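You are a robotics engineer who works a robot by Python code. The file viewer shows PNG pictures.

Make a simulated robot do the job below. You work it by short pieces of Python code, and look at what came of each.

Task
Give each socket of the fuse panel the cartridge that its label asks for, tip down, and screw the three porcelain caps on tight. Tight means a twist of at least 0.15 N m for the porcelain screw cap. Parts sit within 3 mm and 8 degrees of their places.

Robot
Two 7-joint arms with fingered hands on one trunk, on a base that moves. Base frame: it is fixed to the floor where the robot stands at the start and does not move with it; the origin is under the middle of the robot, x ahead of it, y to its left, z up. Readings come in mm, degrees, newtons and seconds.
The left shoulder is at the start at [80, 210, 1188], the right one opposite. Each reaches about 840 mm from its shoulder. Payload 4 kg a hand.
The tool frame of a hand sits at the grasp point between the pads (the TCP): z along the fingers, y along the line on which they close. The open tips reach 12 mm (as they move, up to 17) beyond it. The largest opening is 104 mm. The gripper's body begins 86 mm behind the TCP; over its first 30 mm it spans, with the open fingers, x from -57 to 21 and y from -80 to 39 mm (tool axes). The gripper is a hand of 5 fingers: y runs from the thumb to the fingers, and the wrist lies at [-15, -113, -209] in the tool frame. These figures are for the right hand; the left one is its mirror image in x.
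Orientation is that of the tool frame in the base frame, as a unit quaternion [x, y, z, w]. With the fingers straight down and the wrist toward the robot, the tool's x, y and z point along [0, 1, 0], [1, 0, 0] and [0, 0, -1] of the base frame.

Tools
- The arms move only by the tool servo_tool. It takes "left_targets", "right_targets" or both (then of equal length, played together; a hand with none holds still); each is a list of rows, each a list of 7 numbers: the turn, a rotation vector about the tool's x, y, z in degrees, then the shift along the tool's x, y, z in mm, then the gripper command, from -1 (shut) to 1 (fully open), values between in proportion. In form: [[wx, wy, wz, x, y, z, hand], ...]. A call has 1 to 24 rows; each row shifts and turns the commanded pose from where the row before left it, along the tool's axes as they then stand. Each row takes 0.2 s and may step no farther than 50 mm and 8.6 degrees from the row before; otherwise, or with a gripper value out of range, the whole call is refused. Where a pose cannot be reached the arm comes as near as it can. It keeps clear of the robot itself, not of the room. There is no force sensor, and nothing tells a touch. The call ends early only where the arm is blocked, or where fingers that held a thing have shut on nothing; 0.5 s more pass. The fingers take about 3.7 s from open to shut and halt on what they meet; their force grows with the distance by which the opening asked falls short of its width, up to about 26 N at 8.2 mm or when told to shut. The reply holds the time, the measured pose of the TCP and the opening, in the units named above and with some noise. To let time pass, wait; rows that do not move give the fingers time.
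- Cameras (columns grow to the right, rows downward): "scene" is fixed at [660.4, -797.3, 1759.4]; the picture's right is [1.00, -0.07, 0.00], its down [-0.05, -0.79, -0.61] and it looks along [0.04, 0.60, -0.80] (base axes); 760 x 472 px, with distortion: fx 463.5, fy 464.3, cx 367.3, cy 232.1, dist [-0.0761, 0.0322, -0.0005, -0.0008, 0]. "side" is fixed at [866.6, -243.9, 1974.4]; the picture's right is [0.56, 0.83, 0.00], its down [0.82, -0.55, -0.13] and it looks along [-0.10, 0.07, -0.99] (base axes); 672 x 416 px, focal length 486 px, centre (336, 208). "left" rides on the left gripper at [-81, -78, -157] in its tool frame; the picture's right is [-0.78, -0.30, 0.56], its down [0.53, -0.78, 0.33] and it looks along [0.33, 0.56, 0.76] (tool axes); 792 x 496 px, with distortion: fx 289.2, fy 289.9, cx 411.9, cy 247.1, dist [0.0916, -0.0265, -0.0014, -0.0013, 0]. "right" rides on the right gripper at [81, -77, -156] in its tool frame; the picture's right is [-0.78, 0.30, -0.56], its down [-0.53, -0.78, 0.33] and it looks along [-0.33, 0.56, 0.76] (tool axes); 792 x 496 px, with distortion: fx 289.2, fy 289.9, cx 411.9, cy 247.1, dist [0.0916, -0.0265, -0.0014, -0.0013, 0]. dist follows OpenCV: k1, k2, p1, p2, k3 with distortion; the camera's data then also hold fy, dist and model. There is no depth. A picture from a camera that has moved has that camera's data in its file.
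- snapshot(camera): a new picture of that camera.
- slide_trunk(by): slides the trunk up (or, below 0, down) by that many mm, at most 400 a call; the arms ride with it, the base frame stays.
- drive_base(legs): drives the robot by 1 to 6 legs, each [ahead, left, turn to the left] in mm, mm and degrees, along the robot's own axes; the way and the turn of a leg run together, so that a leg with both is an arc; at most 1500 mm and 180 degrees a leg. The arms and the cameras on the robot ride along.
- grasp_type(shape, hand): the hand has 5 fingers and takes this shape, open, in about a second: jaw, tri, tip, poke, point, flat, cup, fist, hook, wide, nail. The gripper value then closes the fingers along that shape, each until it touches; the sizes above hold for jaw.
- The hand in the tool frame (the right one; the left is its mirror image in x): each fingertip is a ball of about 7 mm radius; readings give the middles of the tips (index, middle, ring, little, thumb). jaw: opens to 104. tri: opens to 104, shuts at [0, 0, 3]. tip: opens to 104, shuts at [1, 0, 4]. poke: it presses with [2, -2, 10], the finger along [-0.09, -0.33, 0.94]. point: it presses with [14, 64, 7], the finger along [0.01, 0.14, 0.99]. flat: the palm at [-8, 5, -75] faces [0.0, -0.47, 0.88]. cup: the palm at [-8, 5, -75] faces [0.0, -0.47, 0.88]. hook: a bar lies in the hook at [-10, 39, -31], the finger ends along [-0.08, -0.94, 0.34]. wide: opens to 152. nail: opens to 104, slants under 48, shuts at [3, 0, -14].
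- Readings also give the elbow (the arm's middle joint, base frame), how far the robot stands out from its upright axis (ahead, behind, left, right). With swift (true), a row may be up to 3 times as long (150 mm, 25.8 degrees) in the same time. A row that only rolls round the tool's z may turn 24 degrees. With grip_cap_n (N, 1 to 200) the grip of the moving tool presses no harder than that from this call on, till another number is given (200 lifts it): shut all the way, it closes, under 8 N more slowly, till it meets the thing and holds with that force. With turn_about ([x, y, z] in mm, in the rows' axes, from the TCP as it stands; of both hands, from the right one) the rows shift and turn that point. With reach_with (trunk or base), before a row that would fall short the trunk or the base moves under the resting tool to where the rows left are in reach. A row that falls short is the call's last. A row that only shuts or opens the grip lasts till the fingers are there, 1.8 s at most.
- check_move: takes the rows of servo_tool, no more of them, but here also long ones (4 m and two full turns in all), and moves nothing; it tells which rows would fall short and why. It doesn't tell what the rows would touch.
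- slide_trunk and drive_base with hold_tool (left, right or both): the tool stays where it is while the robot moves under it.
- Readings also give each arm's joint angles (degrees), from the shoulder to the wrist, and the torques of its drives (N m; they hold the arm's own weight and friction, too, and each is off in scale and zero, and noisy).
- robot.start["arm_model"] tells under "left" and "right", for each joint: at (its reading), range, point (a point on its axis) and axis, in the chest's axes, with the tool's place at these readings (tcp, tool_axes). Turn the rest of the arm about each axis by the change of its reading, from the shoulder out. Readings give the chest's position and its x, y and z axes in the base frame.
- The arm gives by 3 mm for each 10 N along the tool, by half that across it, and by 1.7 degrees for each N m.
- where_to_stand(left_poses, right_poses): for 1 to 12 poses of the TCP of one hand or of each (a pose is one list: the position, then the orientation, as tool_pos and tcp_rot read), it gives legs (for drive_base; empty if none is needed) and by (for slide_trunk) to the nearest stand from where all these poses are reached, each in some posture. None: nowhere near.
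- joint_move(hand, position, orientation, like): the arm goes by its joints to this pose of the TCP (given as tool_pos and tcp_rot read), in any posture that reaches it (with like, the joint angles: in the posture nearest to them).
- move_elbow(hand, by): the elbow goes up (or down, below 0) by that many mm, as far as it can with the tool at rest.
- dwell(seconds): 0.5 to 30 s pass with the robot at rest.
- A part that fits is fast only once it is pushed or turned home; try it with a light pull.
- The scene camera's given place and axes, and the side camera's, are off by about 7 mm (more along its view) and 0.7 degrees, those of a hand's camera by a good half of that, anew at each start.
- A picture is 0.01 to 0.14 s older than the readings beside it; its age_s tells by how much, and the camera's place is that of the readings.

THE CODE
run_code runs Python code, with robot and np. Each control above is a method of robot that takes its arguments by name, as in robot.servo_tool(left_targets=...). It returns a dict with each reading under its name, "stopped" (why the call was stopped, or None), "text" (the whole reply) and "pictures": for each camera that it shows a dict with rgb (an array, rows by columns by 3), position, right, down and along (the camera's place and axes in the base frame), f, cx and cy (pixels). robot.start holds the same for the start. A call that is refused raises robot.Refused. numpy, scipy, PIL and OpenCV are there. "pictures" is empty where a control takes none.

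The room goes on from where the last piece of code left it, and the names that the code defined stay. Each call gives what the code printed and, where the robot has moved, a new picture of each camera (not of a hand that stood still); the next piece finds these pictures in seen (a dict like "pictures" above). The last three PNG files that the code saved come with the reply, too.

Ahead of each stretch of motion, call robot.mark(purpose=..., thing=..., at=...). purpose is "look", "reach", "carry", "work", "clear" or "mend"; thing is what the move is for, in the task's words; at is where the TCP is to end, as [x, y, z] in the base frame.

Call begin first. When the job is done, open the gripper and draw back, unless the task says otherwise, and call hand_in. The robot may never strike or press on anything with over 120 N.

Request:
begin()

```text
The code runs in /workdir/runs/start0.
time: 0.0
left_tool_pos: [590.7, 52.2, 1157.4]
left_tcp_rot: [0.707, 0.707, 0.0, -0.001]
left_opening: 103.5
left_shape: jaw
left_fingertips: [[-5.8, 58.4, 2.7], [10.9, 59.3, 4.2], [27.6, 59.8, 0.9], [43.0, 57.1, -19.5], [-0.7, -59.4, 2.0]]
left_joint angles: [-25.6, 76.6, 8.7, 74.2, -22.7, -112.6, 4.9]
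left_joint torques: [0.67, 12.93, -2.0, 2.84, 0.03, 0.84, 0.02]
left_elbow: [339.7, 83.9, 1097.7]
right_tool_pos: [464.8, -291.4, 1104.4]
right_tcp_rot: [0.707, 0.707, 0.0, -0.001]
right_opening: 103.7
right_shape: jaw
right_fingertips: [[5.8, 58.4, 3.3], [-11.6, 59.6, 4.4], [-27.9, 59.4, -0.3], [-42.3, 56.3, -18.3], [-0.1, -59.1, 2.2]]
right_joint angles: [50.8, 68.3, -35.2, 110.1, 53.7, -115.5, 24.1]
right_joint torques: [0.82, 10.84, 2.42, 0.45, -0.28, 0.75, -0.06]
right_elbow: [244.1, -429.3, 1060.7]
trunk travel left (down, up): [-563.0, 277.0]
robot x, y, heading: [1.7, -1.3, -0.1]
stands out: [666.0, 270.0, 295.0, 505.0]
chest position: [3.2, -0.8, 1186.9]
chest axes: [[1.0, 0.0, -0.0029], [0.0, 1.0, 0.0012], [0.0029, -0.0012, 1.0]]
at 0 s; pictures: scene, right, left, side
```

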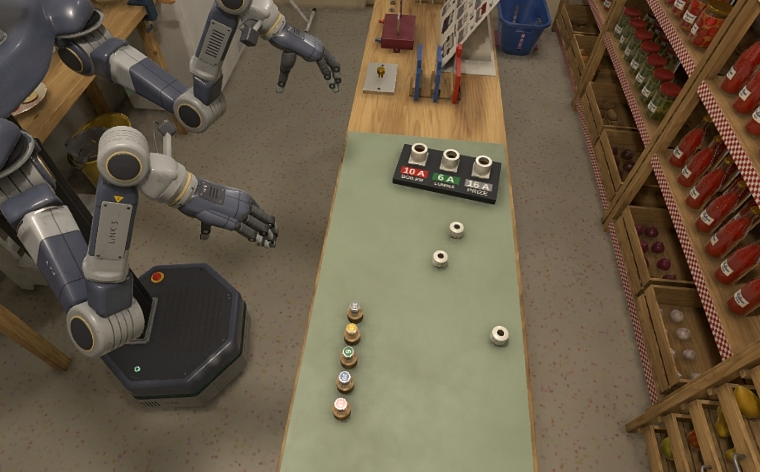

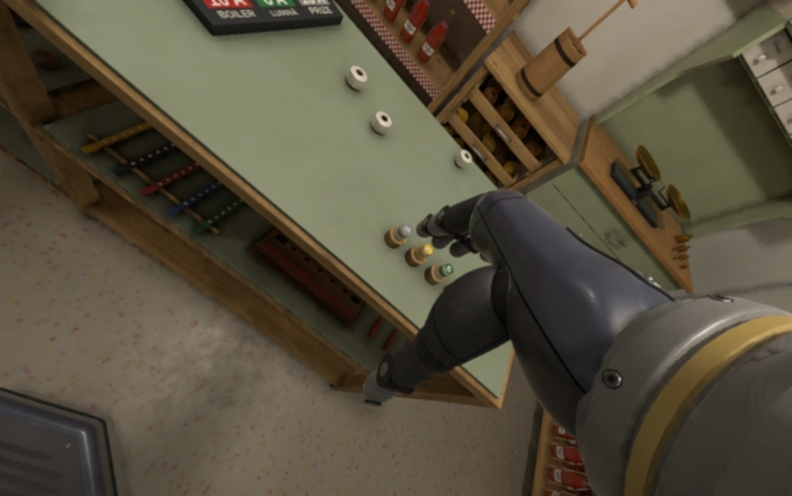

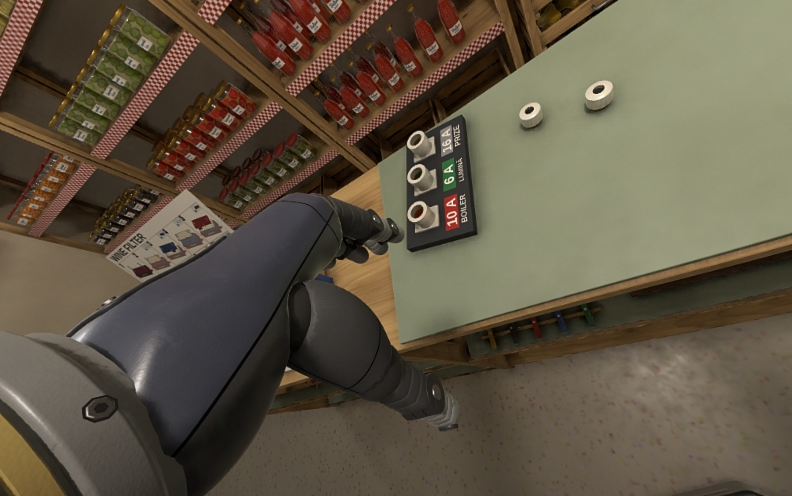

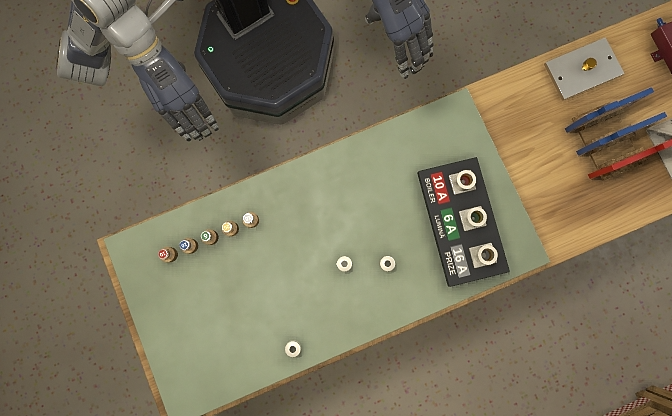

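```python
import cv2, json
from PIL import Image
S=robot.start
print(S.keys())
for k,p in S['pictures'].items():
    print(k,{a:(b if a!='rgb' else b.shape) for a,b in p.items()})
print(json.dumps(S['arm_model'],default=str))
def crop(p,box,s,name):
    im=Image.fromarray(p['rgb']).crop(box)
    im=im.resize((int(im.width*s),int(im.height*s)),Image.BICUBIC); im.save(name)
P=S['pictures']
crop(P['scene'],(310,290,400,430),8,'a.png')
crop(P['scene'],(380,130,520,280),7,'b.png')
crop(P['side'],(145,195,275,275),8,'c.png')
```

```text
dict_keys(['stopped', 'text', 'time', 'left_tool_pos', 'left_tcp_rot', 'left_opening', 'left_shape', 'left_fingertips', 'left_joint angles', 'left_joint torques', 'left_elbow', 'right_tool_pos', 'right_tcp_rot', 'right_opening', 'right_shape', 'right_fingertips', 'right_joint angles', 'right_joint torques', 'right_elbow', 'trunk travel left (down, up)', 'robot x, y, heading', 'stands out', 'chest position', 'chest axes', 'pictures', 'arm_model'])
scene {'position': array([ 660.4, -797.3, 1759.4]), 'right': array([ 0.9976, -0.069 ,  0.    ]), 'down': array([-0.0548, -0.7935, -0.6061]), 'along': array([ 0.0418,  0.6047, -0.7954]), 'f': 463.5, 'cx': 367.3, 'cy': 232.1, 'fy': 464.3, 'dist': array([-0.0761,  0.0322, -0.0005, -0.0008,  0.    ]), 'model': 'radial', 'age_s': 0.087, 'rgb': (472, 760, 3)}
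right {'position': array([ 388. , -211.8, 1260.7]), 'right': array([ 0.2979, -0.7773,  0.554 ]), 'down': array([-0.7773, -0.5345, -0.3319]), 'along': array([ 0.5541, -0.3318, -0.7634]), 'f': 289.2, 'cx': 411.9, 'cy': 247.1, 'fy': 289.9, 'dist': array([ 0.0916, -0.0265, -0.0014, -0.0013,  0.    ]), 'model': 'radial', 'age_s': 0.036, 'rgb': (496, 792, 3)}
left {'position': array([ 512.4,  -30. , 1313.1]), 'right': array([-0.2975, -0.7749, -0.5577]), 'down': array([-0.7756,  0.5368, -0.3321]), 'along': array([ 0.5567,  0.3338, -0.7607]), 'f': 289.2, 'cx': 411.9, 'cy': 247.1, 'fy': 289.9, 'dist': array([ 0.0916, -0.0265, -0.0014, -0.0013,  0.    ]), 'model': 'radial', 'age_s': 0.041, 'rgb': (496, 792, 3)}
side {'position': array([ 866.6, -243.9, 1974.4]), 'right': array([0.5578, 0.83  , 0.    ]), 'down': array([ 0.8235, -0.5534, -0.1252]), 'along': array([-0.104 ,  0.0699, -0.9921]), 'f': 485.6, 'cx': 336.0, 'cy': 208.0, 'age_s': 0.123, 'rgb': (416, 672, 3)}
{"left": {"at": [-25.6, 76.58, 8.73, 74.15, -22.68, -112.61, 4.87], "range": [[-107.0, 107.0], [-66.0, 124.0], [-147.0, 147.0], [2.0, 147.0], [-164.0, 164.0], [-115.0, 115.0], [-172.0, 172.0]], "point": [[76.3, 211.5, 70.1], [76.5, 211.4, 0.1], [155.6, 173.6, -20.5], [334.5, 84.5, -87.9], [367.0, 85.3, 4.7], [468.8, 69.6, 180.7], [511.2, 69.5, 125.0]], "axis": [[-0.0029, 0.0012, 1.0], [-0.4321, -0.9018, -0.0002], [-0.8779, 0.4206, 0.2289], [-0.3958, -0.9064, 0.1476], [-0.4991, 0.0774, -0.8631], [-0.0679, -0.9964, -0.05], [-0.6056, 0.0013, 0.7958]], "slides": [false, false, false, false, false, false, false], "tcp": [583.3, 54.2, -27.9], "tool_axes": [[0.0004, 1.0, -0.0014], [1.0, -0.0004, 0.0048], [0.0048, -0.0014, -1.0]]}, "right": {"at": [50.83, 68.27, -35.22, 110.07, 53.71, -115.45, 24.14], "range": [[-107.0, 107.0],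 [-66.0, 124.0], [-147.0, 147.0], [2.0, 147.0], [-164.0, 164.0], [-115.0, 115.0], [-172.0, 172.0]], "point": [[76.3, -208.5, 70.6], [76.5, -208.6, 0.6], [129.4, -273.4, -32.5], [240.2, -427.4, -124.9], [262.7, -379.2, -42.6], [343.4, -303.7, 128.9], [385.8, -303.8, 73.2]], "axis": [[0.0029, -0.0012, -1.0], [-0.7753, -0.6316, -0.0015], [0.5878, -0.7206, -0.3677], [-0.5001, -0.6809, 0.5351], [0.3956, 0.37, 0.8406], [0.325, -0.9124, 0.2487], [0.6056, -0.0012, -0.7958]], "slides": [false, false, false, false, false, false, false], "tcp": [457.9, -289.0, -79.8], "tool_axes": [[0.0004, 1.0, -0.0011], [1.0, -0.0004, 0.0047], [0.0047, -0.0011, -1.0]]}}
at 0 s; pictures: a.png, b.png, c.png
```

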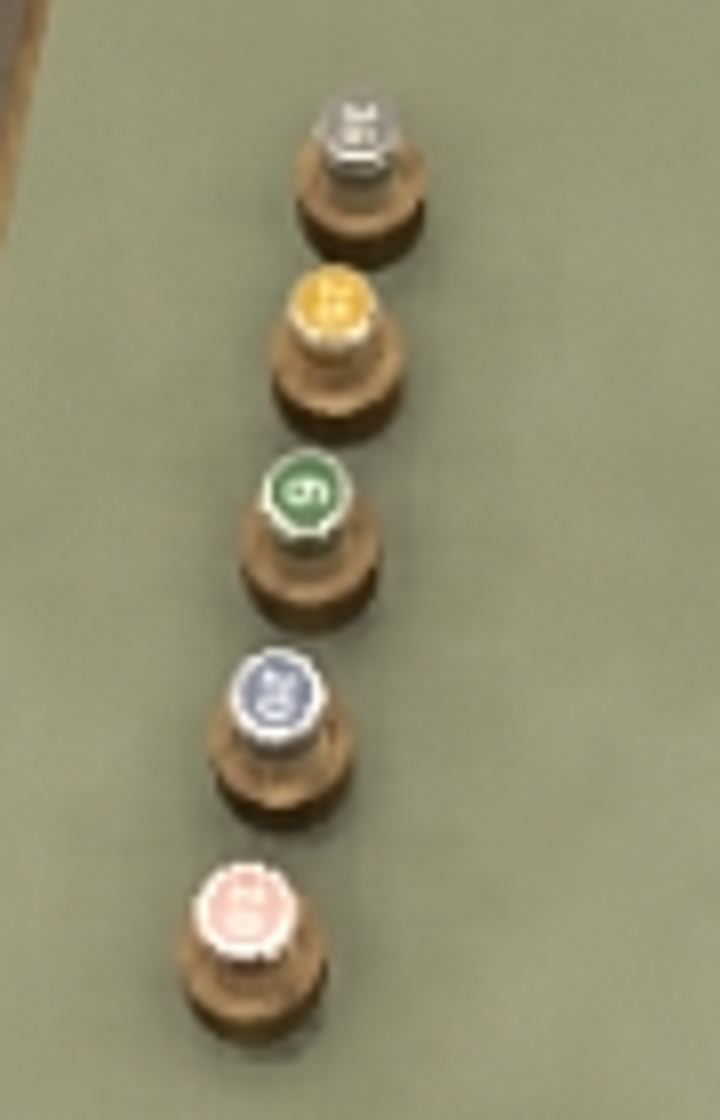

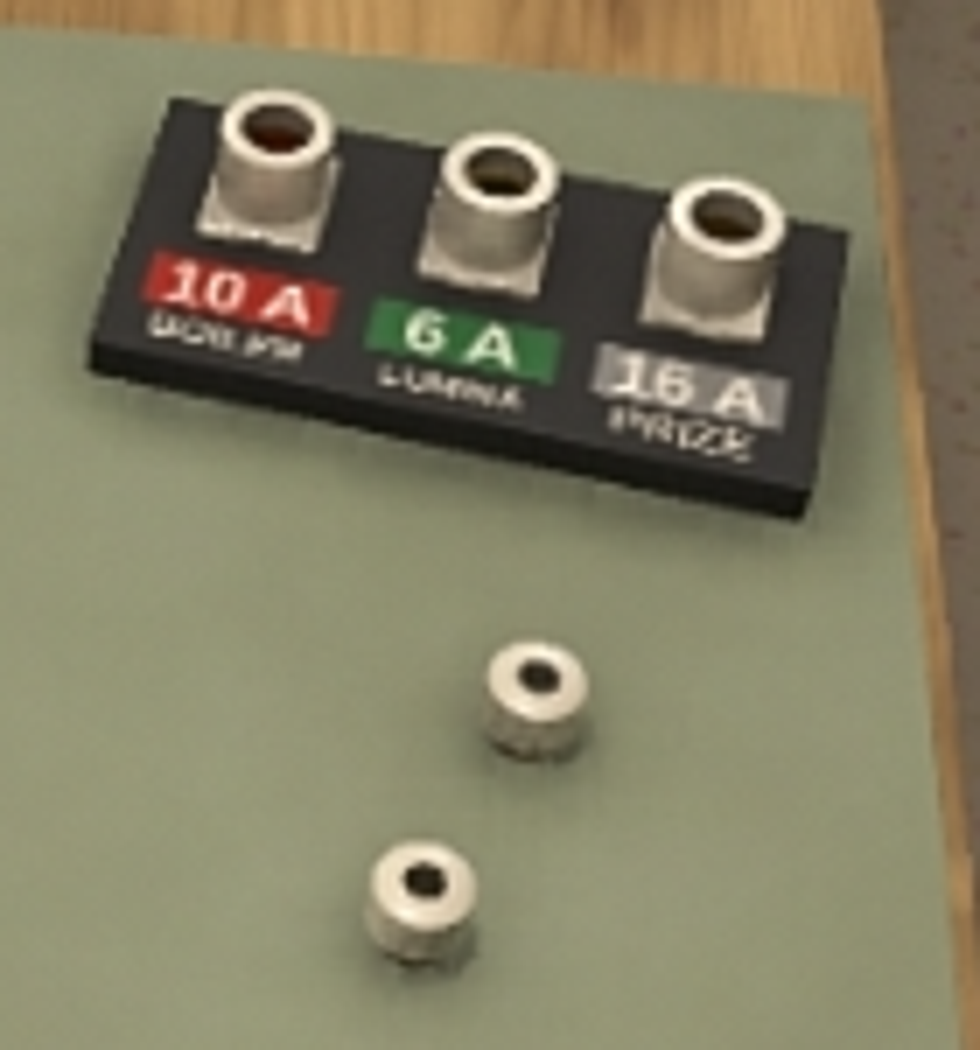

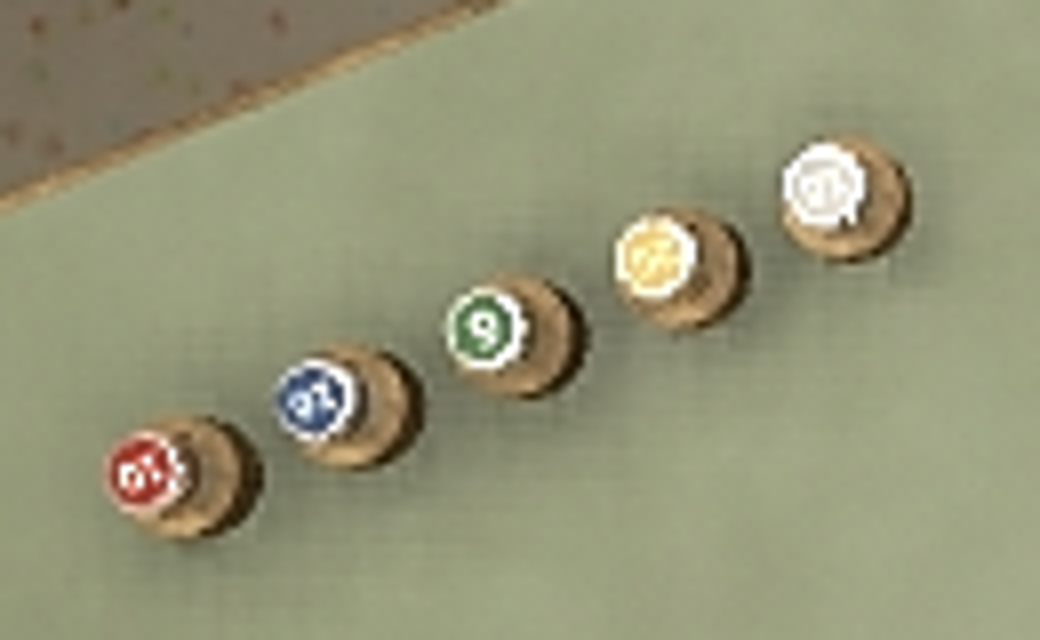

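```python
def snap(cam,n=1):
    ims=[]
    for i in range(n):
        r=robot.snapshot(camera=cam); p=r['pictures'][cam]; ims.append(p['rgb'].astype(float))
    p=dict(p); p['rgb']=np.clip(np.mean(ims,0)+.5,0,255).astype(np.uint8); return p
P0={c:snap(c,4) for c in ['scene','side','left','right']}
for c in P0: print(c,P0[c]['position'],P0[c]['along'])
crop(P0['left'],(390,60,630,260),5,'a.png')
crop(P0['right'],(320,50,490,300),5,'b.png')
crop(P0['side'],(405,145,520,295),8,'c.png')
```

```text
scene [ 660.4 -797.3 1759.4] [ 0.0418  0.6047 -0.7954]
side [ 866.6 -243.9 1974.4] [-0.104   0.0699 -0.9921]
left [ 512.4  -30.  1313.1] [ 0.5567  0.3338 -0.7607]
right [ 388.  -211.8 1260.7] [ 0.5541 -0.3318 -0.7634]
at 0 s; pictures: a.png, b.png, c.png
```

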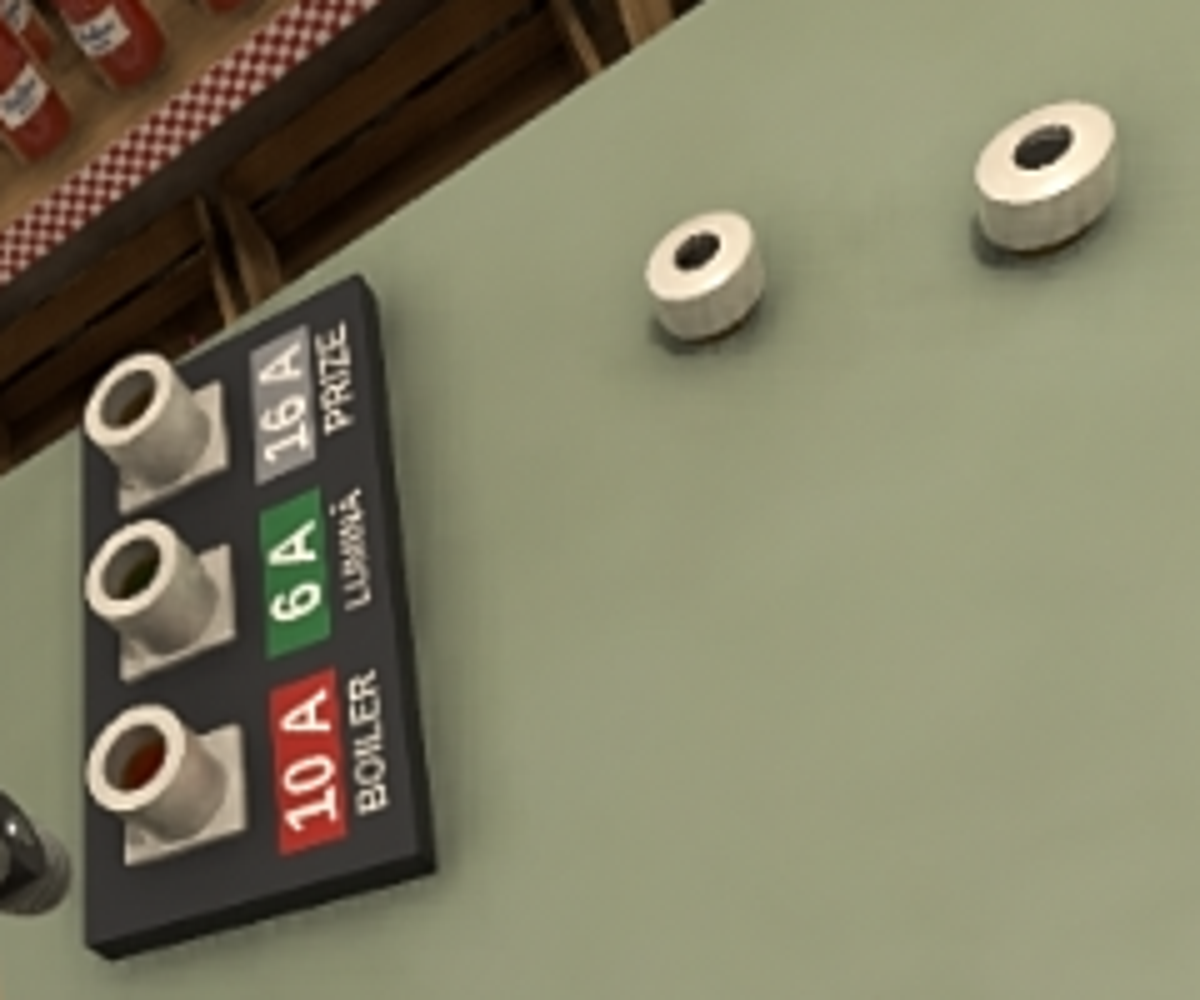

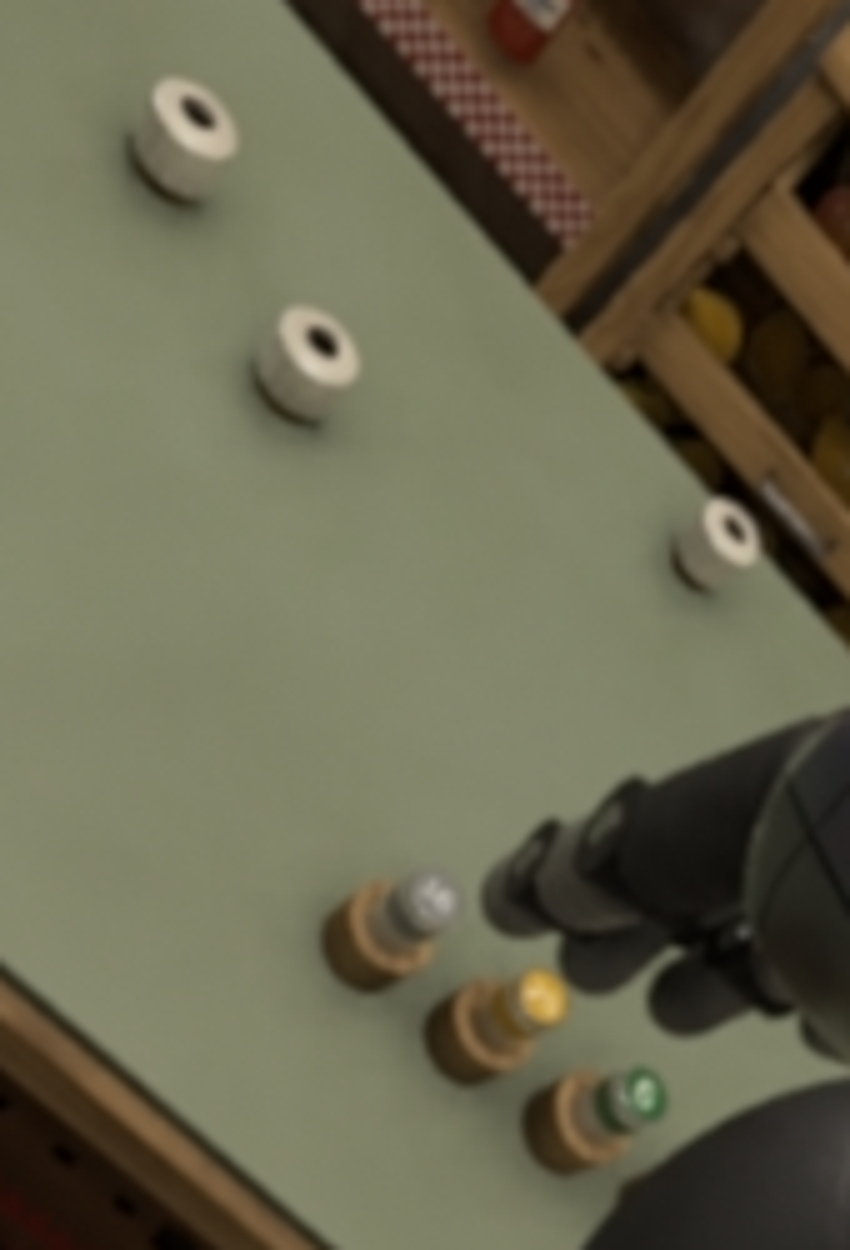

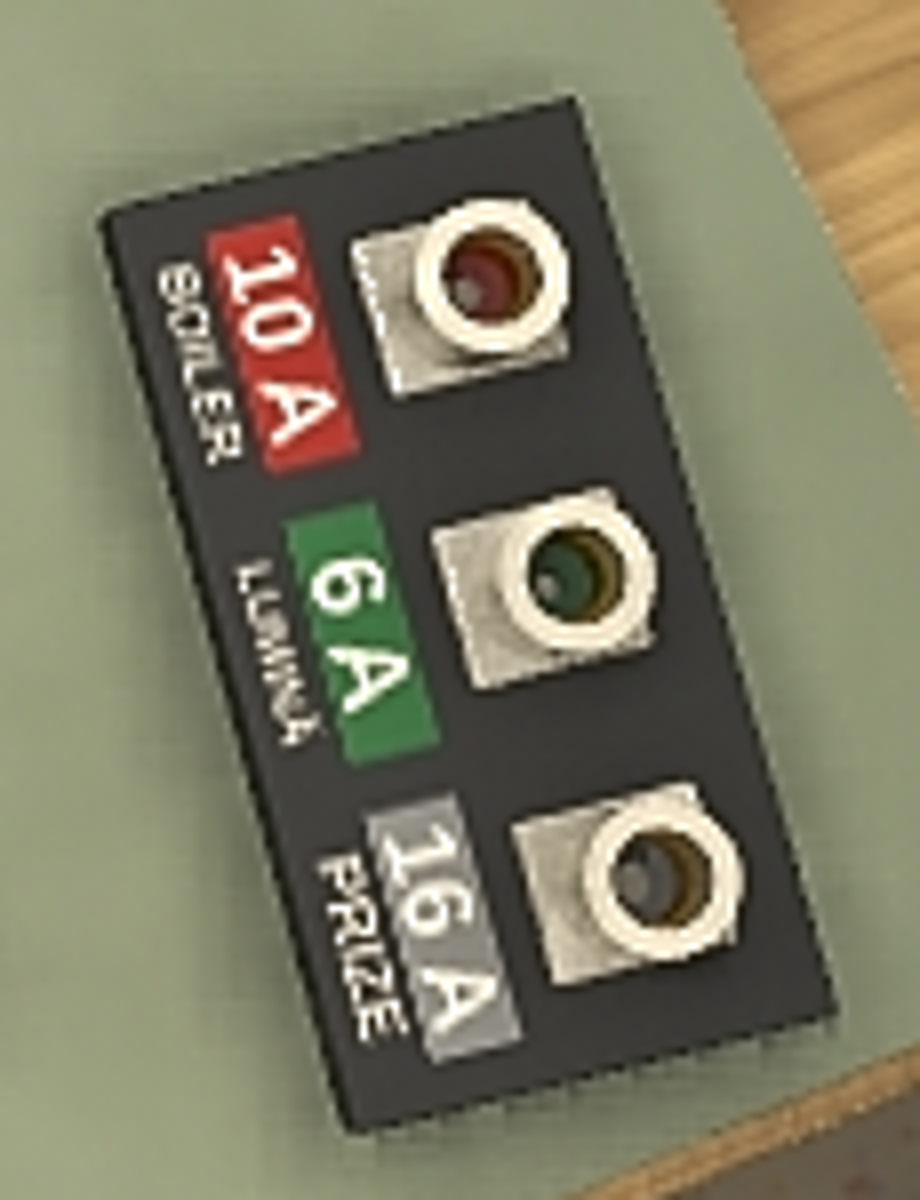

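```python
from scipy.spatial.transform import Rotation as Rot
from scipy.optimize import least_squares
from scipy.ndimage import map_coordinates, gaussian_filter
np.set_printoptions(precision=2,suppress=True,linewidth=160)
def camR(p):
    R=np.array([p['right'],p['down'],p['along']]).T
    u,_,vt=np.linalg.svd(R); return u@vt
def corr(p,d):
    q=dict(p); R=camR(p); q['position']=np.array(p['position'])+R@d[:3]
    R=R@Rot.from_rotvec(np.radians(d[3:])).as_matrix()
    q['right'],q['down'],q['along']=R.T; return q
def proj(p,X):
    X=np.atleast_2d(X).astype(float); c=(X-p['position'])@camR(p)
    x,y=c[:,0]/c[:,2],c[:,1]/c[:,2]
    if 'dist' in p:
        k1,k2,p1,p2,k3=p['dist']; r2=x*x+y*y; k=1+k1*r2+k2*r2*r2+k3*r2**3
        x,y=x*k+2*p1*x*y+p2*(r2+2*x*x), y*k+p1*(r2+2*y*y)+2*p2*x*y
    return np.c_[p['f']*x+p['cx'],p.get('fy',p['f'])*y+p['cy']]
def ray(p,uv):
    uv=np.atleast_2d(uv).astype(float)
    xd=(uv[:,0]-p['cx'])/p['f']; yd=(uv[:,1]-p['cy'])/p.get('fy',p['f']); x,y=xd.copy(),yd.copy()
    if 'dist' in p:
        k1,k2,p1,p2,k3=p['dist']
        for i in range(40):
            r2=x*x+y*y; k=1+k1*r2+k2*r2*r2+k3*r2**3
            x,y=(xd-2*p1*x*y-p2*(r2+2*x*x))/k,(yd-p1*(r2+2*y*y)-2*p2*x*y)/k
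    d=np.c_[x,y,np.ones_like(x)]@camR(p).T
    return d/np.linalg.norm(d,axis=1)[:,None]
def onz(p,uv,z):
    d=ray(p,uv); o=np.array(p['position']); return o+d*((z-o[2])/d[:,2])[:,None]
def tri(obs):
    A=np.zeros((3,3));b=np.zeros(3)
    for p,uv in obs:
        d=ray(p,uv)[0]; M=np.eye(3)-np.outer(d,d); A+=M; b+=M@p['position']
    return np.linalg.solve(A,b)
def cp(o,s,x,y): return (o[0]+x/s,o[1]+y/s)
sa=lambda x,y:cp((310,290),8,x,y); sb=lambda x,y:cp((380,130),7,x,y); dc=lambda x,y:cp((145,195),8,x,y)
la=lambda x,y:cp((390,60),5,x,y); rb=lambda x,y:cp((320,50),5,x,y); dd=lambda x,y:cp((405,145),8,x,y)
O={'f16':{'scene':sa(359,125),'side':dc(824,184),'right':rb(433,901)},
'f25':{'scene':sa(334,303),'side':dc(654,257),'right':rb(543,996)},
'f6':{'scene':sa(307,491),'side':dc(483,328),'right':rb(643,1094)},
'f20':{'scene':sa(278,694),'side':dc(313,401)},
'f10':{'scene':sa(246,909),'side':dc(141,472)},
's10':{'scene':sb(277,129),'side':dd(493,275),'left':la(136,757)},
's6':{'scene':sb(499,173),'side':dd(579,576),'left':la(133,570)},
's16':{'scene':sb(727,217),'side':dd(665,880),'left':la(130,399)},
'cA':{'scene':sb(538,677),'left':la(698,251),'right':rb(197,112),'side':(387.8,263.8)},
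'cB':{'scene':sb(425,880),'left':la(1043,147),'right':rb(321,341),'side':(344.5,264)},
'cC':{'scene':(500,334.3),'right':rb(734,528),'side':(292.8,349.5)},
'p1':{'scene':sb(88,342),'side':dd(108,214),'left':la(422,848)},
'p2':{'scene':sb(170,98),'side':dd(577,95),'left':la(86,942)},
'p3':{'scene':sb(850,232),'side':dd(838,1015)},
'p4':{'scene':sb(811,488),'side':dd(355,1135),'left':la(358,274)},
}
names=list(O); cams=['scene','side','left','right']
X0=np.array([tri([(P0[c],uv) for c,uv in O[n].items()]) for n in names])
def res(v):
    d=v[:24].reshape(4,6); X=v[24:].reshape(-1,3); r=[]
    Q={c:corr(P0[c],d[i]) for i,c in enumerate(cams)}
    for n,x in zip(names,X):
        for c,uv in O[n].items(): r+=list((proj(Q[c],x)[0]-uv)/0.35)
    sg=np.array([[4,4,7,.4,.4,.4]]*2+[[2.3,2.3,3,.25,.25,.25]]*2)
    return np.r_[r,(d/sg).ravel()]
sol=least_squares(res,np.r_[np.zeros(24),X0.ravel()])
D=dict(zip(cams,sol.x[:24].reshape(4,6))); X=dict(zip(names,sol.x[24:].reshape(-1,3)))
print(D, sol.cost)
for n,x in zip(names,X0): print(n,x,X[n])
print(sol.fun)
```

```text
{'scene': array([-0.7 ,  3.11, -1.01, -0.12,  0.15,  0.1 ]), 'side': array([-1.09, -0.57,  1.79, -0.13,  0.07, -0.25]), 'left': array([ 0.71, -1.18,  4.26,  0.07,  0.15, -0.38]), 'right': array([-0.06, -0.5 , -5.53, -0.05, -0.29,  0.13])} 18.520082226084813
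f16 [ 665.1  -342.52  911.91] [ 667.01 -343.75  905.34]
f25 [ 656.83 -391.41  913.38] [ 658.74 -393.09  907.  ]
f6 [ 647.63 -440.04  912.73] [ 649.39 -442.2   906.33]
f20 [ 639.15 -489.52  914.61] [ 640.19 -492.1   906.13]
f10 [ 629.64 -538.63  914.13] [ 630.63 -541.54  905.44]
s10 [862.41 106.69 919.61] [864.6  105.65 915.46]
s6 [942.79  77.54 919.02] [945.39  76.76 914.61]
s16 [1022.75   47.66  920.06] [1025.71   47.1   915.54]
cA [ 918.92 -142.29  891.68] [ 921.83 -142.28  888.56]
cB [ 865.84 -221.89  891.93] [ 868.77 -222.44  888.69]
cC [ 956.96 -417.86  890.97] [ 960.59 -419.19  885.36]
p1 [785.53  38.27 880.02] [787.91  36.63 875.98]
p2 [832.64 169.71 881.45] [834.89 168.48 877.34]
p3 [1085.04   74.07  885.86] [1089.54   76.85  874.78]
p4 [1038.    -53.22  880.82] [1041.35  -54.    876.18]
[-0.78  1.01 -0.14 -0.1  -0.15 -1.11  0.24 -0.34  0.29  0.05  0.18  0.53 -0.05 -0.02  0.91 -0.02  0.49  0.52  0.01  0.   -0.   -0.01 -0.1  -0.03  0.03  0.12
 -0.32 -0.38  0.41  0.18  0.49 -0.05  0.26 -0.08  0.02 -0.19  0.16  0.02 -0.04 -0.1  -0.3   0.25 -0.26  0.15 -0.03  0.83 -0.33 -0.29 -0.55 -0.45 -0.6  -0.01
 -0.63  1.2  -0.76 -0.05  0.31 -0.57 -0.68 -0.23  0.62 -1.55 -0.39  1.34 -0.64  0.52  0.82  0.21 -0.58 -0.51 -0.28  0.11  0.79 -1.16 -0.34  0.29  0.56  0.59
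 -0.36 -0.07  0.06  0.3  -0.32  0.57  1.49 -0.67  0.89 -0.62 -0.18  0.78 -0.14 -0.31  0.37  0.26 -0.27 -0.14  0.26 -0.34  0.17 -0.62  0.31 -0.52  1.42  0.29
  0.6  -1.52 -0.03 -0.22 -1.84 -0.21 -1.16  0.52]
at 0 s; pictures: none, as the robot has not moved
```

```python
Q0={c:corr(P0[c],D[c]) for c in cams}
print('edge side',onz(Q0['side'],[(97,239),(466,86),(660,5),(160,414),(672,212),(208,415)],858))
print('edge scene',onz(Q0['scene'],[(280,470),(348,131),(376,1)],858))
for z in (150,200,250,300):
    print(z,onz(Q0['side'],[(226,103),(282,112),(325,80),(333,30),(195,56)],z)[:,:2].round())
print('led',tri([(Q0['side'],(210.5,48.8)),(Q0['scene'],(137,369))]))
print('mat corner',tri([(Q0['side'],(467,88)),(Q0['scene'],(349.5,132)),(Q0['left'],(400.5,344))]), tri([(Q0['side'],(549,264)),(Q0['scene'],(504,144))]))
print('table corner',tri([(Q0['side'],(97,239)),(Q0['right'],(502,407))]))
def ortho(p,z,x0,x1,y0,y1,s):
    xs=np.arange(x1,x0,-1/s); ys=np.arange(y1,y0,-1/s)
    Y,Xx=np.meshgrid(ys,xs); uv=proj(p,np.c_[Xx.ravel(),Y.ravel(),np.full(Y.size,z)])-0.5
    return cv2.remap(p['rgb'],uv[:,0].reshape(Y.shape).astype('f4'),uv[:,1].reshape(Y.shape).astype('f4'),cv2.INTER_CUBIC)
Image.fromarray(ortho(Q0['scene'],858,400,1200,-800,900,0.7)).save('a.png')
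crop(P0['right'],(0,0,560,496),2,'b.png')
print(onz(Q0['right'],[(85,213),(333,387)],0))
crop(P0['right'],(375,215,465,295),12,'c.png')
```

```text
edge side [[ 507.4  -662.16  858.  ]
 [ 679.17  254.95  858.  ]
 [ 774.19  769.34  858.  ]
 [ 916.71 -740.75  858.  ]
 [1189.99  475.6   858.  ]
 [ 976.95 -654.18  858.  ]]
edge scene [[ 516.34 -638.03  858.  ]
 [ 679.85  255.39  858.  ]
 [ 828.72 1041.06  858.  ]]
150 [[ 100. -245.]
 [ 251.  -83.]
 [ 236.  127.]
 [  81.  267.]
 [-129. -244.]]
200 [[ 121. -245.]
 [ 268.  -87.]
 [ 253.  117.]
 [ 103.  253.]
 [-102. -244.]]
250 [[ 142. -245.]
 [ 285.  -92.]
 [ 270.  107.]
 [ 124.  239.]
 [ -75. -244.]]
300 [[ 163. -245.]
 [ 302.  -96.]
 [ 287.   96.]
 [ 146.  225.]
 [ -48. -244.]]
led [ -80.72 -180.33  234.63]
mat corner [683.43 258.41 851.25] [1125.73  166.64  860.58]
table corner [ 505.07 -665.02  849.08]
[[ 695.95  322.51    0.  ]
 [ 509.68 -649.49    0.  ]]
at 0 s; pictures: a.png, b.png, c.png
```

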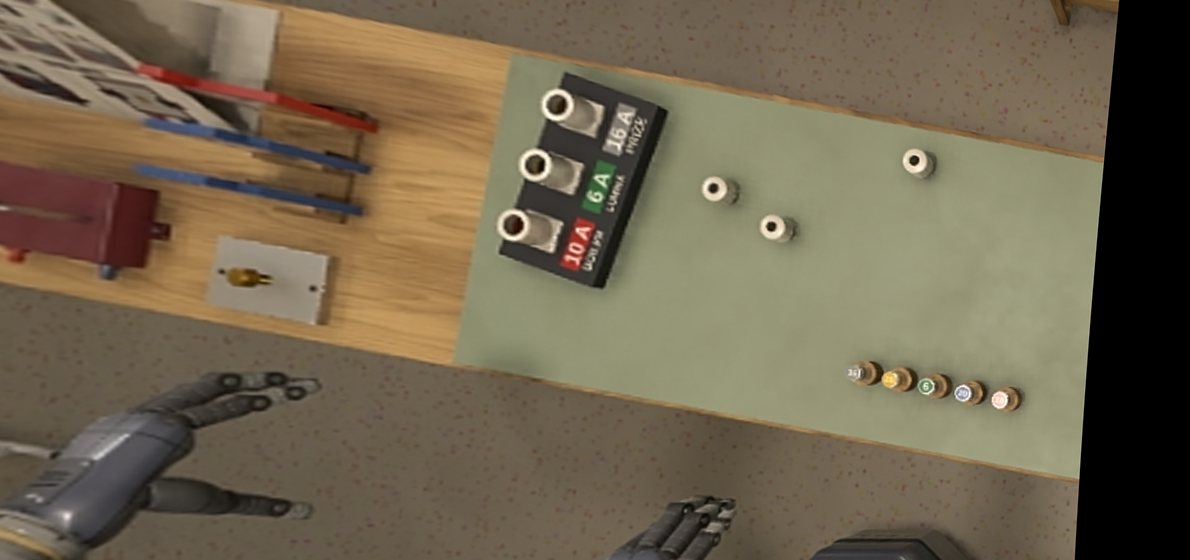

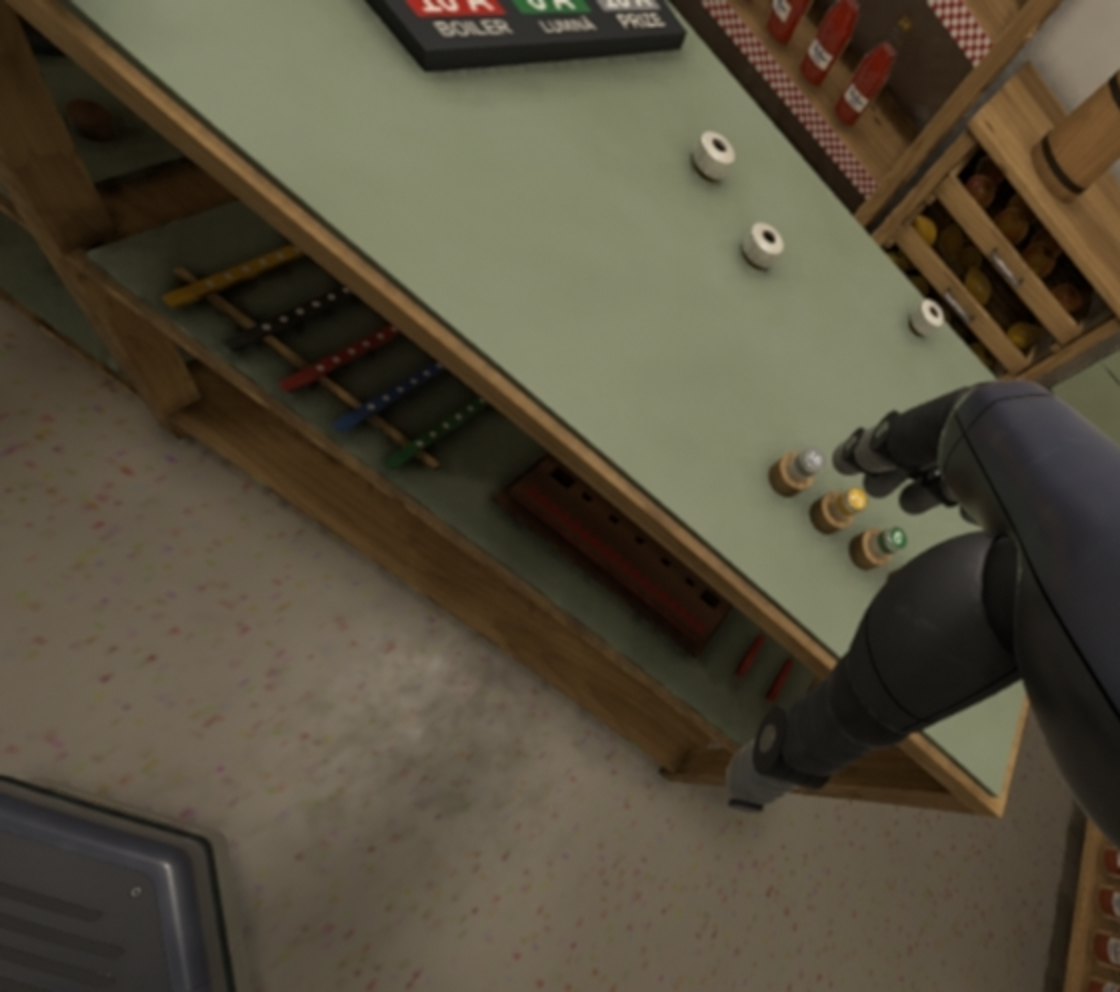

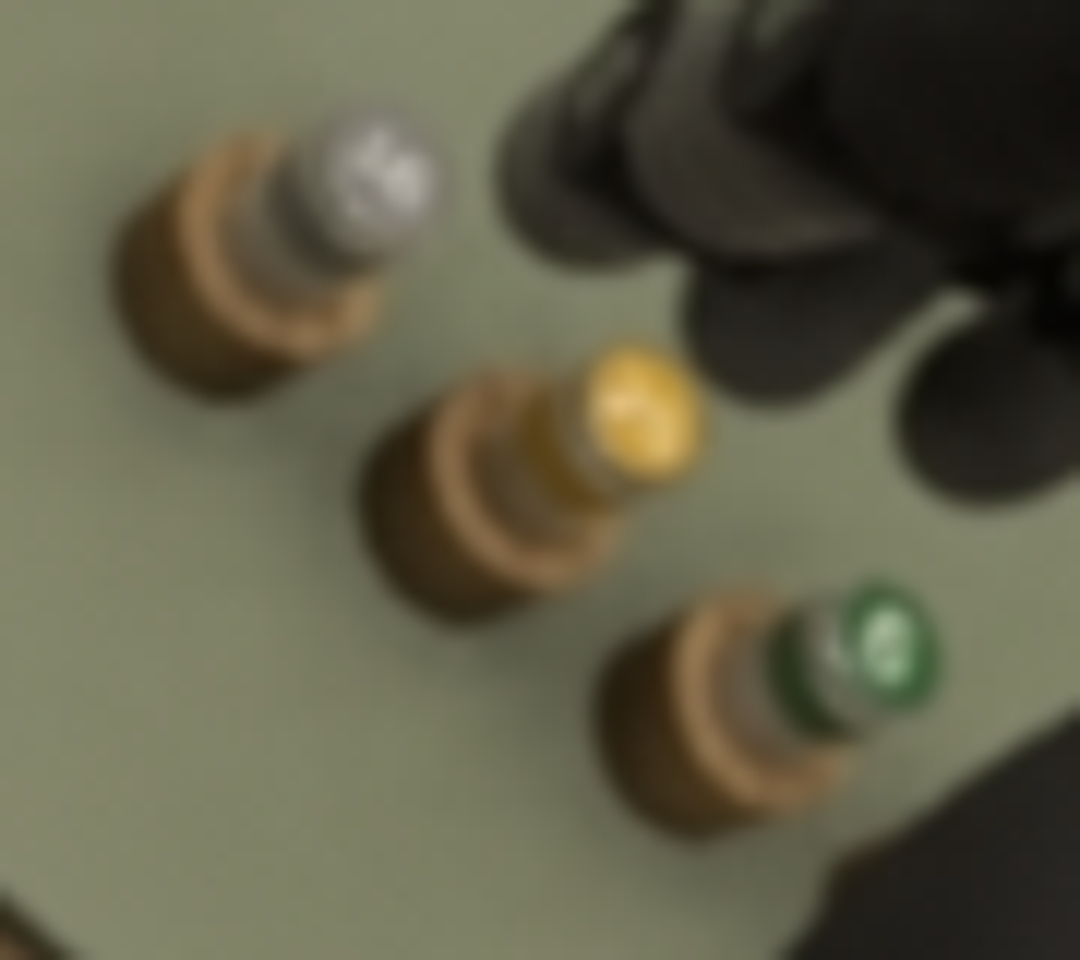

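```python
AM=S['arm_model']
def rv(a,t):
    a=a/np.linalg.norm(a); K=np.array([[0,-a[2],a[1]],[a[2],0,-a[0]],[-a[1],a[0],0]]); return np.eye(3)+np.sin(t)*K+(1-np.cos(t))*K@K
def fk(h,q):
    m=AM[h]; R=np.eye(3); t=np.zeros(3); pts=[];axs=[]
    for i in range(7):
        p=np.array(m['point'][i]); a=np.array(m['axis'][i]); pts.append(R@p+t); axs.append(R@a)
        Ri=rv(a,np.radians(q[i]-m['at'][i])); t=t+R@(p-Ri@p); R=R@Ri
    return R@np.array(m['tcp'])+t, R@np.array(m['tool_axes']).T, np.array(pts), np.array(axs)
def ik(h,p,R,q0,mar=4,it=60):
    lo,hi=np.array(AM[h]['range']).T; lo=lo+mar; hi=hi-mar; lo[3]=15; q=np.clip(np.array(q0,float),lo,hi); mid=(lo+hi)/2
    for k in range(it):
        t,Rt,pts,axs=fk(h,q); e=np.r_[(p-t)/300,Rot.from_matrix(R@Rt.T).as_rotvec()]
        if np.linalg.norm(e)<2e-3 and k>5: return q,True
        J=np.r_[np.cross(axs,t-pts).T/300,axs.T]; w=np.ones(7)
        for _ in range(2):
            Jw=J*w; Ji=Jw.T@np.linalg.inv(Jw@Jw.T+1e-4*np.eye(6))
            dq=Ji@e+(np.eye(7)-Ji@Jw)@(w*((mid-q)/(hi-mid))**3*(0.1 if k<4 else 0))
            w=np.where(((q<=lo)&(dq<0))|((q>=hi)&(dq>0)),0,w)
        dq=np.degrees(dq); dq*=min(1,15/np.abs(dq).max()); q=np.clip(q+dq,lo,hi)
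    return q,False
Rdown=np.array([[0,1,0],[1,0,0],[0,0,-1.]])
def Rz(a): return Rot.from_euler('z',a,degrees=True).as_matrix()
def Ryaw(a): return Rz(a)@Rdown
def loc(st,p,yaw):
    return Rz(-st[2])@(np.array(p)-[st[0],st[1],st[3]]), Ryaw(yaw-st[2])
def yawrange(h,st,p):
    sh=np.array(st[:2])+(Rz(st[2])@[76,210 if h=='left' else -210,0])[:2]
    y0=round(np.degrees(np.arctan2(p[1]-sh[1],p[0]-sh[0]))/10)*10
    q0,ok=ik(h,*loc(st,p,y0),AM[h]['at'])
    if not ok: return None
    out=[]
    for s in (-10,10):
        q=q0;y=y0
        while abs(y-y0)<200:
            q,ok=ik(h,*loc(st,p,y+s),q,it=25)
            if not ok: break
            y+=s
        out.append(y)
    return out
for by,hd in [(-100,-10.6),(-150,-30),(-100,-45),(-150,-45),(-100,-55),(-150,-55)]:
    bx=507+(by+662)*0.1873-345/np.cos(np.radians(10.6))
    for z in (1250,1330,1400):
        st=(bx,by,hd,z)
        print(np.round(st),{n:yawrange('left',st,X[n]+[0,0,10]) for n in ['f10','f16','s10','s16','cC']})
```

```text
[ 261. -100.  -11. 1250.] {'f10': [-70, -50], 'f16': [-150, 60], 's10': [-120, 140], 's16': [-40, 40], 'cC': None}
[ 261. -100.  -11. 1330.] {'f10': None, 'f16': [-140, 40], 's10': [-110, 120], 's16': [-20, 30], 'cC': None}
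[ 261. -100.  -11. 1400.] {'f10': None, 'f16': [-130, 30], 's10': [-90, 110], 's16': None, 'cC': None}
[ 252. -150.  -30. 1250.] {'f10': [-140, 20], 'f16': [-250, 130], 's10': [-160, 190], 's16': [-50, 80], 'cC': [-50, -10]}
[ 252. -150.  -30. 1330.] {'f10': [-130, 10], 'f16': [-240, 120], 's10': [-120, 170], 's16': [-40, 70], 'cC': None}
[ 252. -150.  -30. 1400.] {'f10': [-110, -10], 'f16': [-200, 100], 's10': [-100, 140], 's16': [-30, 50], 'cC': None}
[ 261. -100.  -45. 1250.] {'f10': [-150, 20], 'f16': [-260, 130], 's10': [-180, 200], 's16': [-70, 100], 'cC': [-70, 10]}
[ 261. -100.  -45. 1330.] {'f10': [-140, 10], 'f16': [-250, 130], 's10': [-170, 200], 's16': [-60, 90], 'cC': [-50, -10]}
[ 261. -100.  -45. 1400.] {'f10': [-120, -10], 'f16': [-240, 110], 's10': [-130, 120], 's16': [-50, 70], 'cC': None}
[ 252. -150.  -45. 1250.] {'f10': [-170, 50], 'f16': [-250, 150], 's10': [-160, 200], 's16': [-60, 100], 'cC': [-80, 30]}
[ 252. -150.  -45. 1330.] {'f10': [-160, 30], 'f16': [-250, 140], 's10': [-150, 190], 's16': [-50, 90], 'cC': [-70, 10]}
[ 252. -150.  -45. 1400.] {'f10': [-140, 20], 'f16': [-250, 130], 's10': [-100, 130], 's16': [-40, 70], 'cC': None}
[ 261. -100.  -55. 1250.] {'f10': [-170, 40], 'f16': [-260, 140], 's10': [-70, 210], 's16': [-70, 110], 'cC': [-90, 30]}
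[ 261. -100.  -55. 1330.] {'f10': [-160, 30], 'f16': [-260, 140], 's10': [-140, 100], 's16': [-60, 100], 'cC': [-80, 10]}
[ 261. -100.  -55. 1400.] {'f10': [-140, 10], 'f16': [-250, 130], 's10': [-140, 170], 's16': [-50, 80], 'cC': [-50, -10]}
[ 252. -150.  -55. 1250.] {'f10': [-200, 80], 'f16': [-250, 150], 's10': [-120, 200], 's16': [-60, 100], 'cC': [-100, 40]}
[ 252. -150.  -55. 1330.] {'f10': [-180, 60], 'f16': [-250, 150], 's10': [-150, 200], 's16': [-50, 90], 'cC': [-80, 30]}
[ 252. -150.  -55. 1400.] {'f10': [-160, 40], 'f16': [-250, 150], 's10': [-90, 160], 's16': [-30, 80], 'cC': [-60, 10]}
at 0 s; pictures: none, as the robot has not moved
```

```python
def show(r,h='left'):
    print('t',r['time'],'stopped',r['stopped'],'pos',r[h+'_tool_pos'],'open',r[h+'_opening'],'eul',Rot.from_matrix(Rot.from_quat(r[h+'_tcp_rot']).as_matrix()@Rdown.T).as_euler('xyz',degrees=True))
    print('  q',r[h+'_joint angles'],'tau',r[h+'_joint torques'],'elbow',r[h+'_elbow'],'chest',r['chest position'])
    print('  tips',np.array(r[h+'_fingertips']).tolist())
robot.mark(purpose='reach',thing='10 A cartridge',at=[631,-541,903])
r=robot.drive_base(legs=[[295,-28,-45]]); print(r['text'])
if r['stopped'] is None:
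    r=robot.slide_trunk(by=90,hold_tool='left'); show(r)
    r=robot.grasp_type(shape='tri',hand='left'); show(r)
```

```text
time: 2.9
left_tool_pos: [723.8, -506.0, 1156.2]
left_tcp_rot: [0.92, 0.393, 0.001, -0.002]
left_opening: 103.5
left_shape: jaw
left_fingertips: [[-5.8, 58.4, 2.7], [10.9, 59.3, 4.2], [27.6, 59.8, 0.9], [43.0, 57.1, -19.5], [-0.7, -59.4, 2.0]]
left_joint angles: [-25.6, 76.6, 8.7, 74.0, -22.7, -112.6, 4.9]
left_joint torques: [0.9, 12.95, -1.56, 3.06, -0.08, 0.93, 0.0]
left_elbow: [564.2, -306.8, 1099.8]
right_tool_pos: [395.6, -666.9, 1103.4]
right_tcp_rot: [0.92, 0.392, 0.0, -0.002]
right_opening: 103.7
right_shape: jaw
right_fingertips: [[5.8, 58.4, 3.3], [-11.6, 59.6, 4.4], [-27.9, 59.4, -0.3], [-42.3, 56.3, -18.3], [-0.1, -59.1, 2.2]]
right_joint angles: [50.8, 68.3, -35.2, 109.9, 53.7, -115.4, 24.1]
right_joint torques: [0.8, 11.2, 2.61, 0.84, -0.19, 0.66, -0.02]
right_elbow: [140.5, -611.4, 1059.9]
trunk travel left (down, up): [-563.0, 277.0]
robot x, y, heading: [263.4, -134.1, -43.9]
stands out: [667.0, 270.0, 294.0, 505.0]
chest position: [262.7, -139.1, 1187.3]
chest axes: [[0.7226, -0.6912, -0.0035], [0.6912, 0.7226, 0.0015], [0.0015, -0.0035, 1.0]]
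t 4.8 stopped None pos [722.7, -505.9, 1156.9] open 103.5 eul [  0.15   0.06 -43.74]
  q [-26.7, 61.6, 10.3, 81.8, -21.0, -105.3, 6.3] tau [0.72, 12.59, -2.51, 3.25, -0.11, 0.87, 0.08] elbow [544.2, -276.2, 1118.5] chest [262.9, -139.5, 1277.9]
  tips [[-5.8, 58.4, 2.7], [10.9, 59.3, 4.2], [27.6, 59.8, 0.9], [43.0, 57.1, -19.5], [-0.7, -59.4, 2.0]]
t 5.8 stopped None pos [722.6, -505.7, 1157.4] open 102.0 eul [  0.15   0.06 -43.59]
  q [-26.7, 61.6, 10.3, 81.8, -21.1, -105.4, 6.3] tau [0.67, 12.05, -1.48, 3.52, -0.09, 0.89, 0.11] elbow [544.2, -276.2, 1118.5] chest [262.9, -139.5, 1277.9]
  tips [[-7.5, 57.5, 3.4], [8.4, 59.0, 3.6], [25.0, -6.6, -53.6], [36.2, -9.4, -55.5], [-0.7, -59.4, 2.0]]
at 6 s; pictures: scene, right, left, side
```

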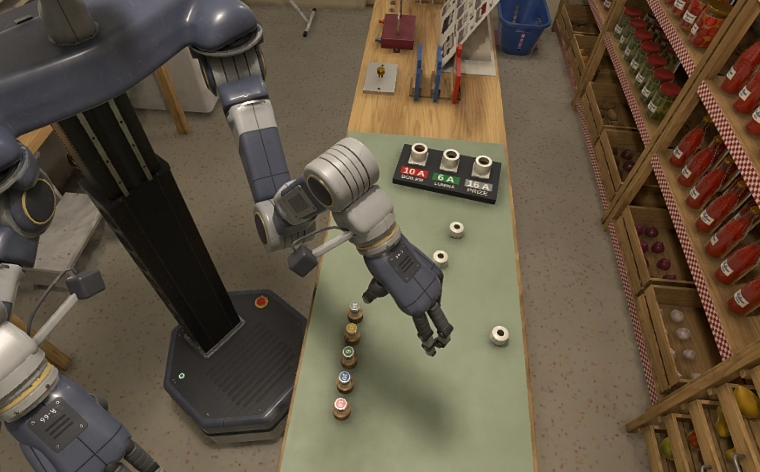

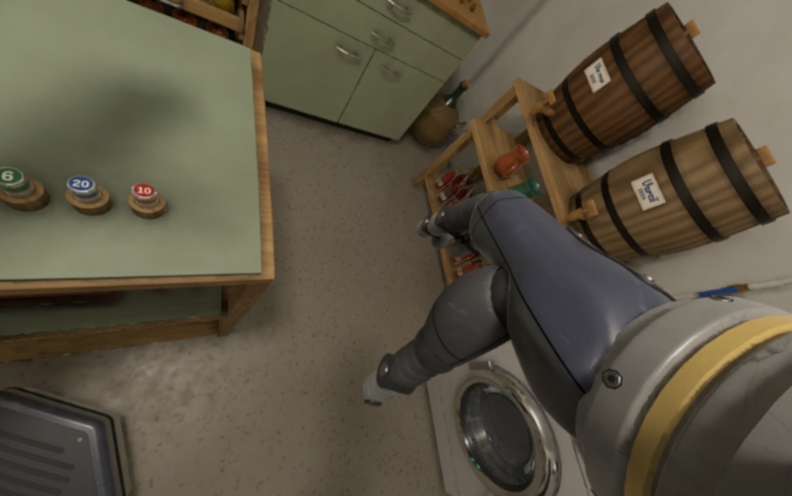

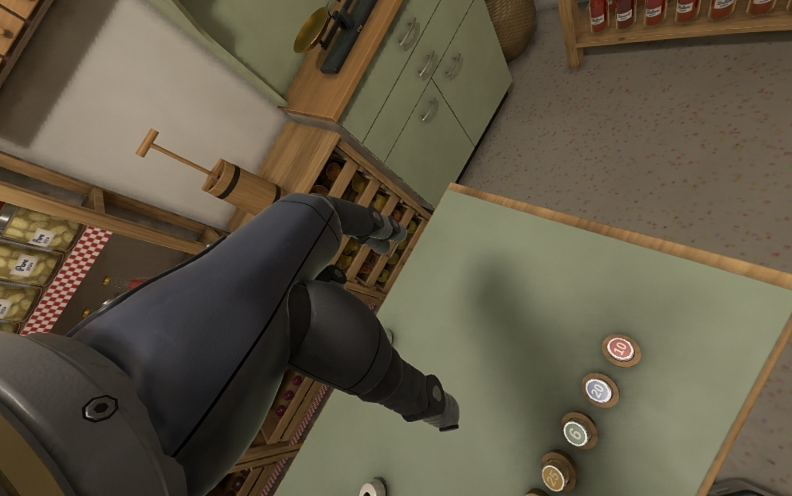

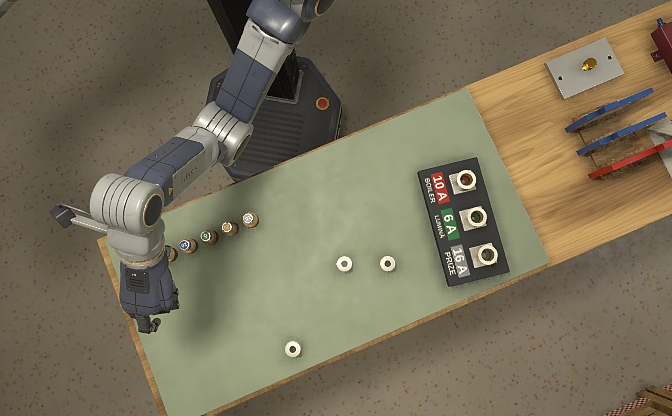

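```python
P1={c:snap(c,3) for c in cams}
r=robot.snapshot(camera='left'); print(r['text']); print(P1['left']['position'],seen['left']['position'],P1['left']['right'],seen['left']['right'])
crop(P1['left'],(520,325,660,496),7,'a.png')
crop(P1['right'],(0,155,180,225),7,'b.png')
for n in ['f10','f20','f6','f25']:
    print(n,proj(corr(P1['left'],D['left']),X[n]),proj(corr(P1['right'],D['right']),X[n]))
crop(P1['left'],(320,180,480,450),5,'c.png')
```

```text
taken
[ 610.4 -512.4 1313.4] [ 610.4 -512.4 1313.4] [-0.75 -0.35 -0.56] [-0.75 -0.35 -0.56]
f10 [[616.46 346.  ]] [[141.39 191.9 ]]
f20 [[593.89 387.26]] [[ 77.66 184.87]]
f6 [[571.85 430.06]] [[  3.12 177.48]]
f25 [[549.71 473.26]] [[-74.85 169.88]]
at 6 s; pictures: a.png, b.png, c.png
```

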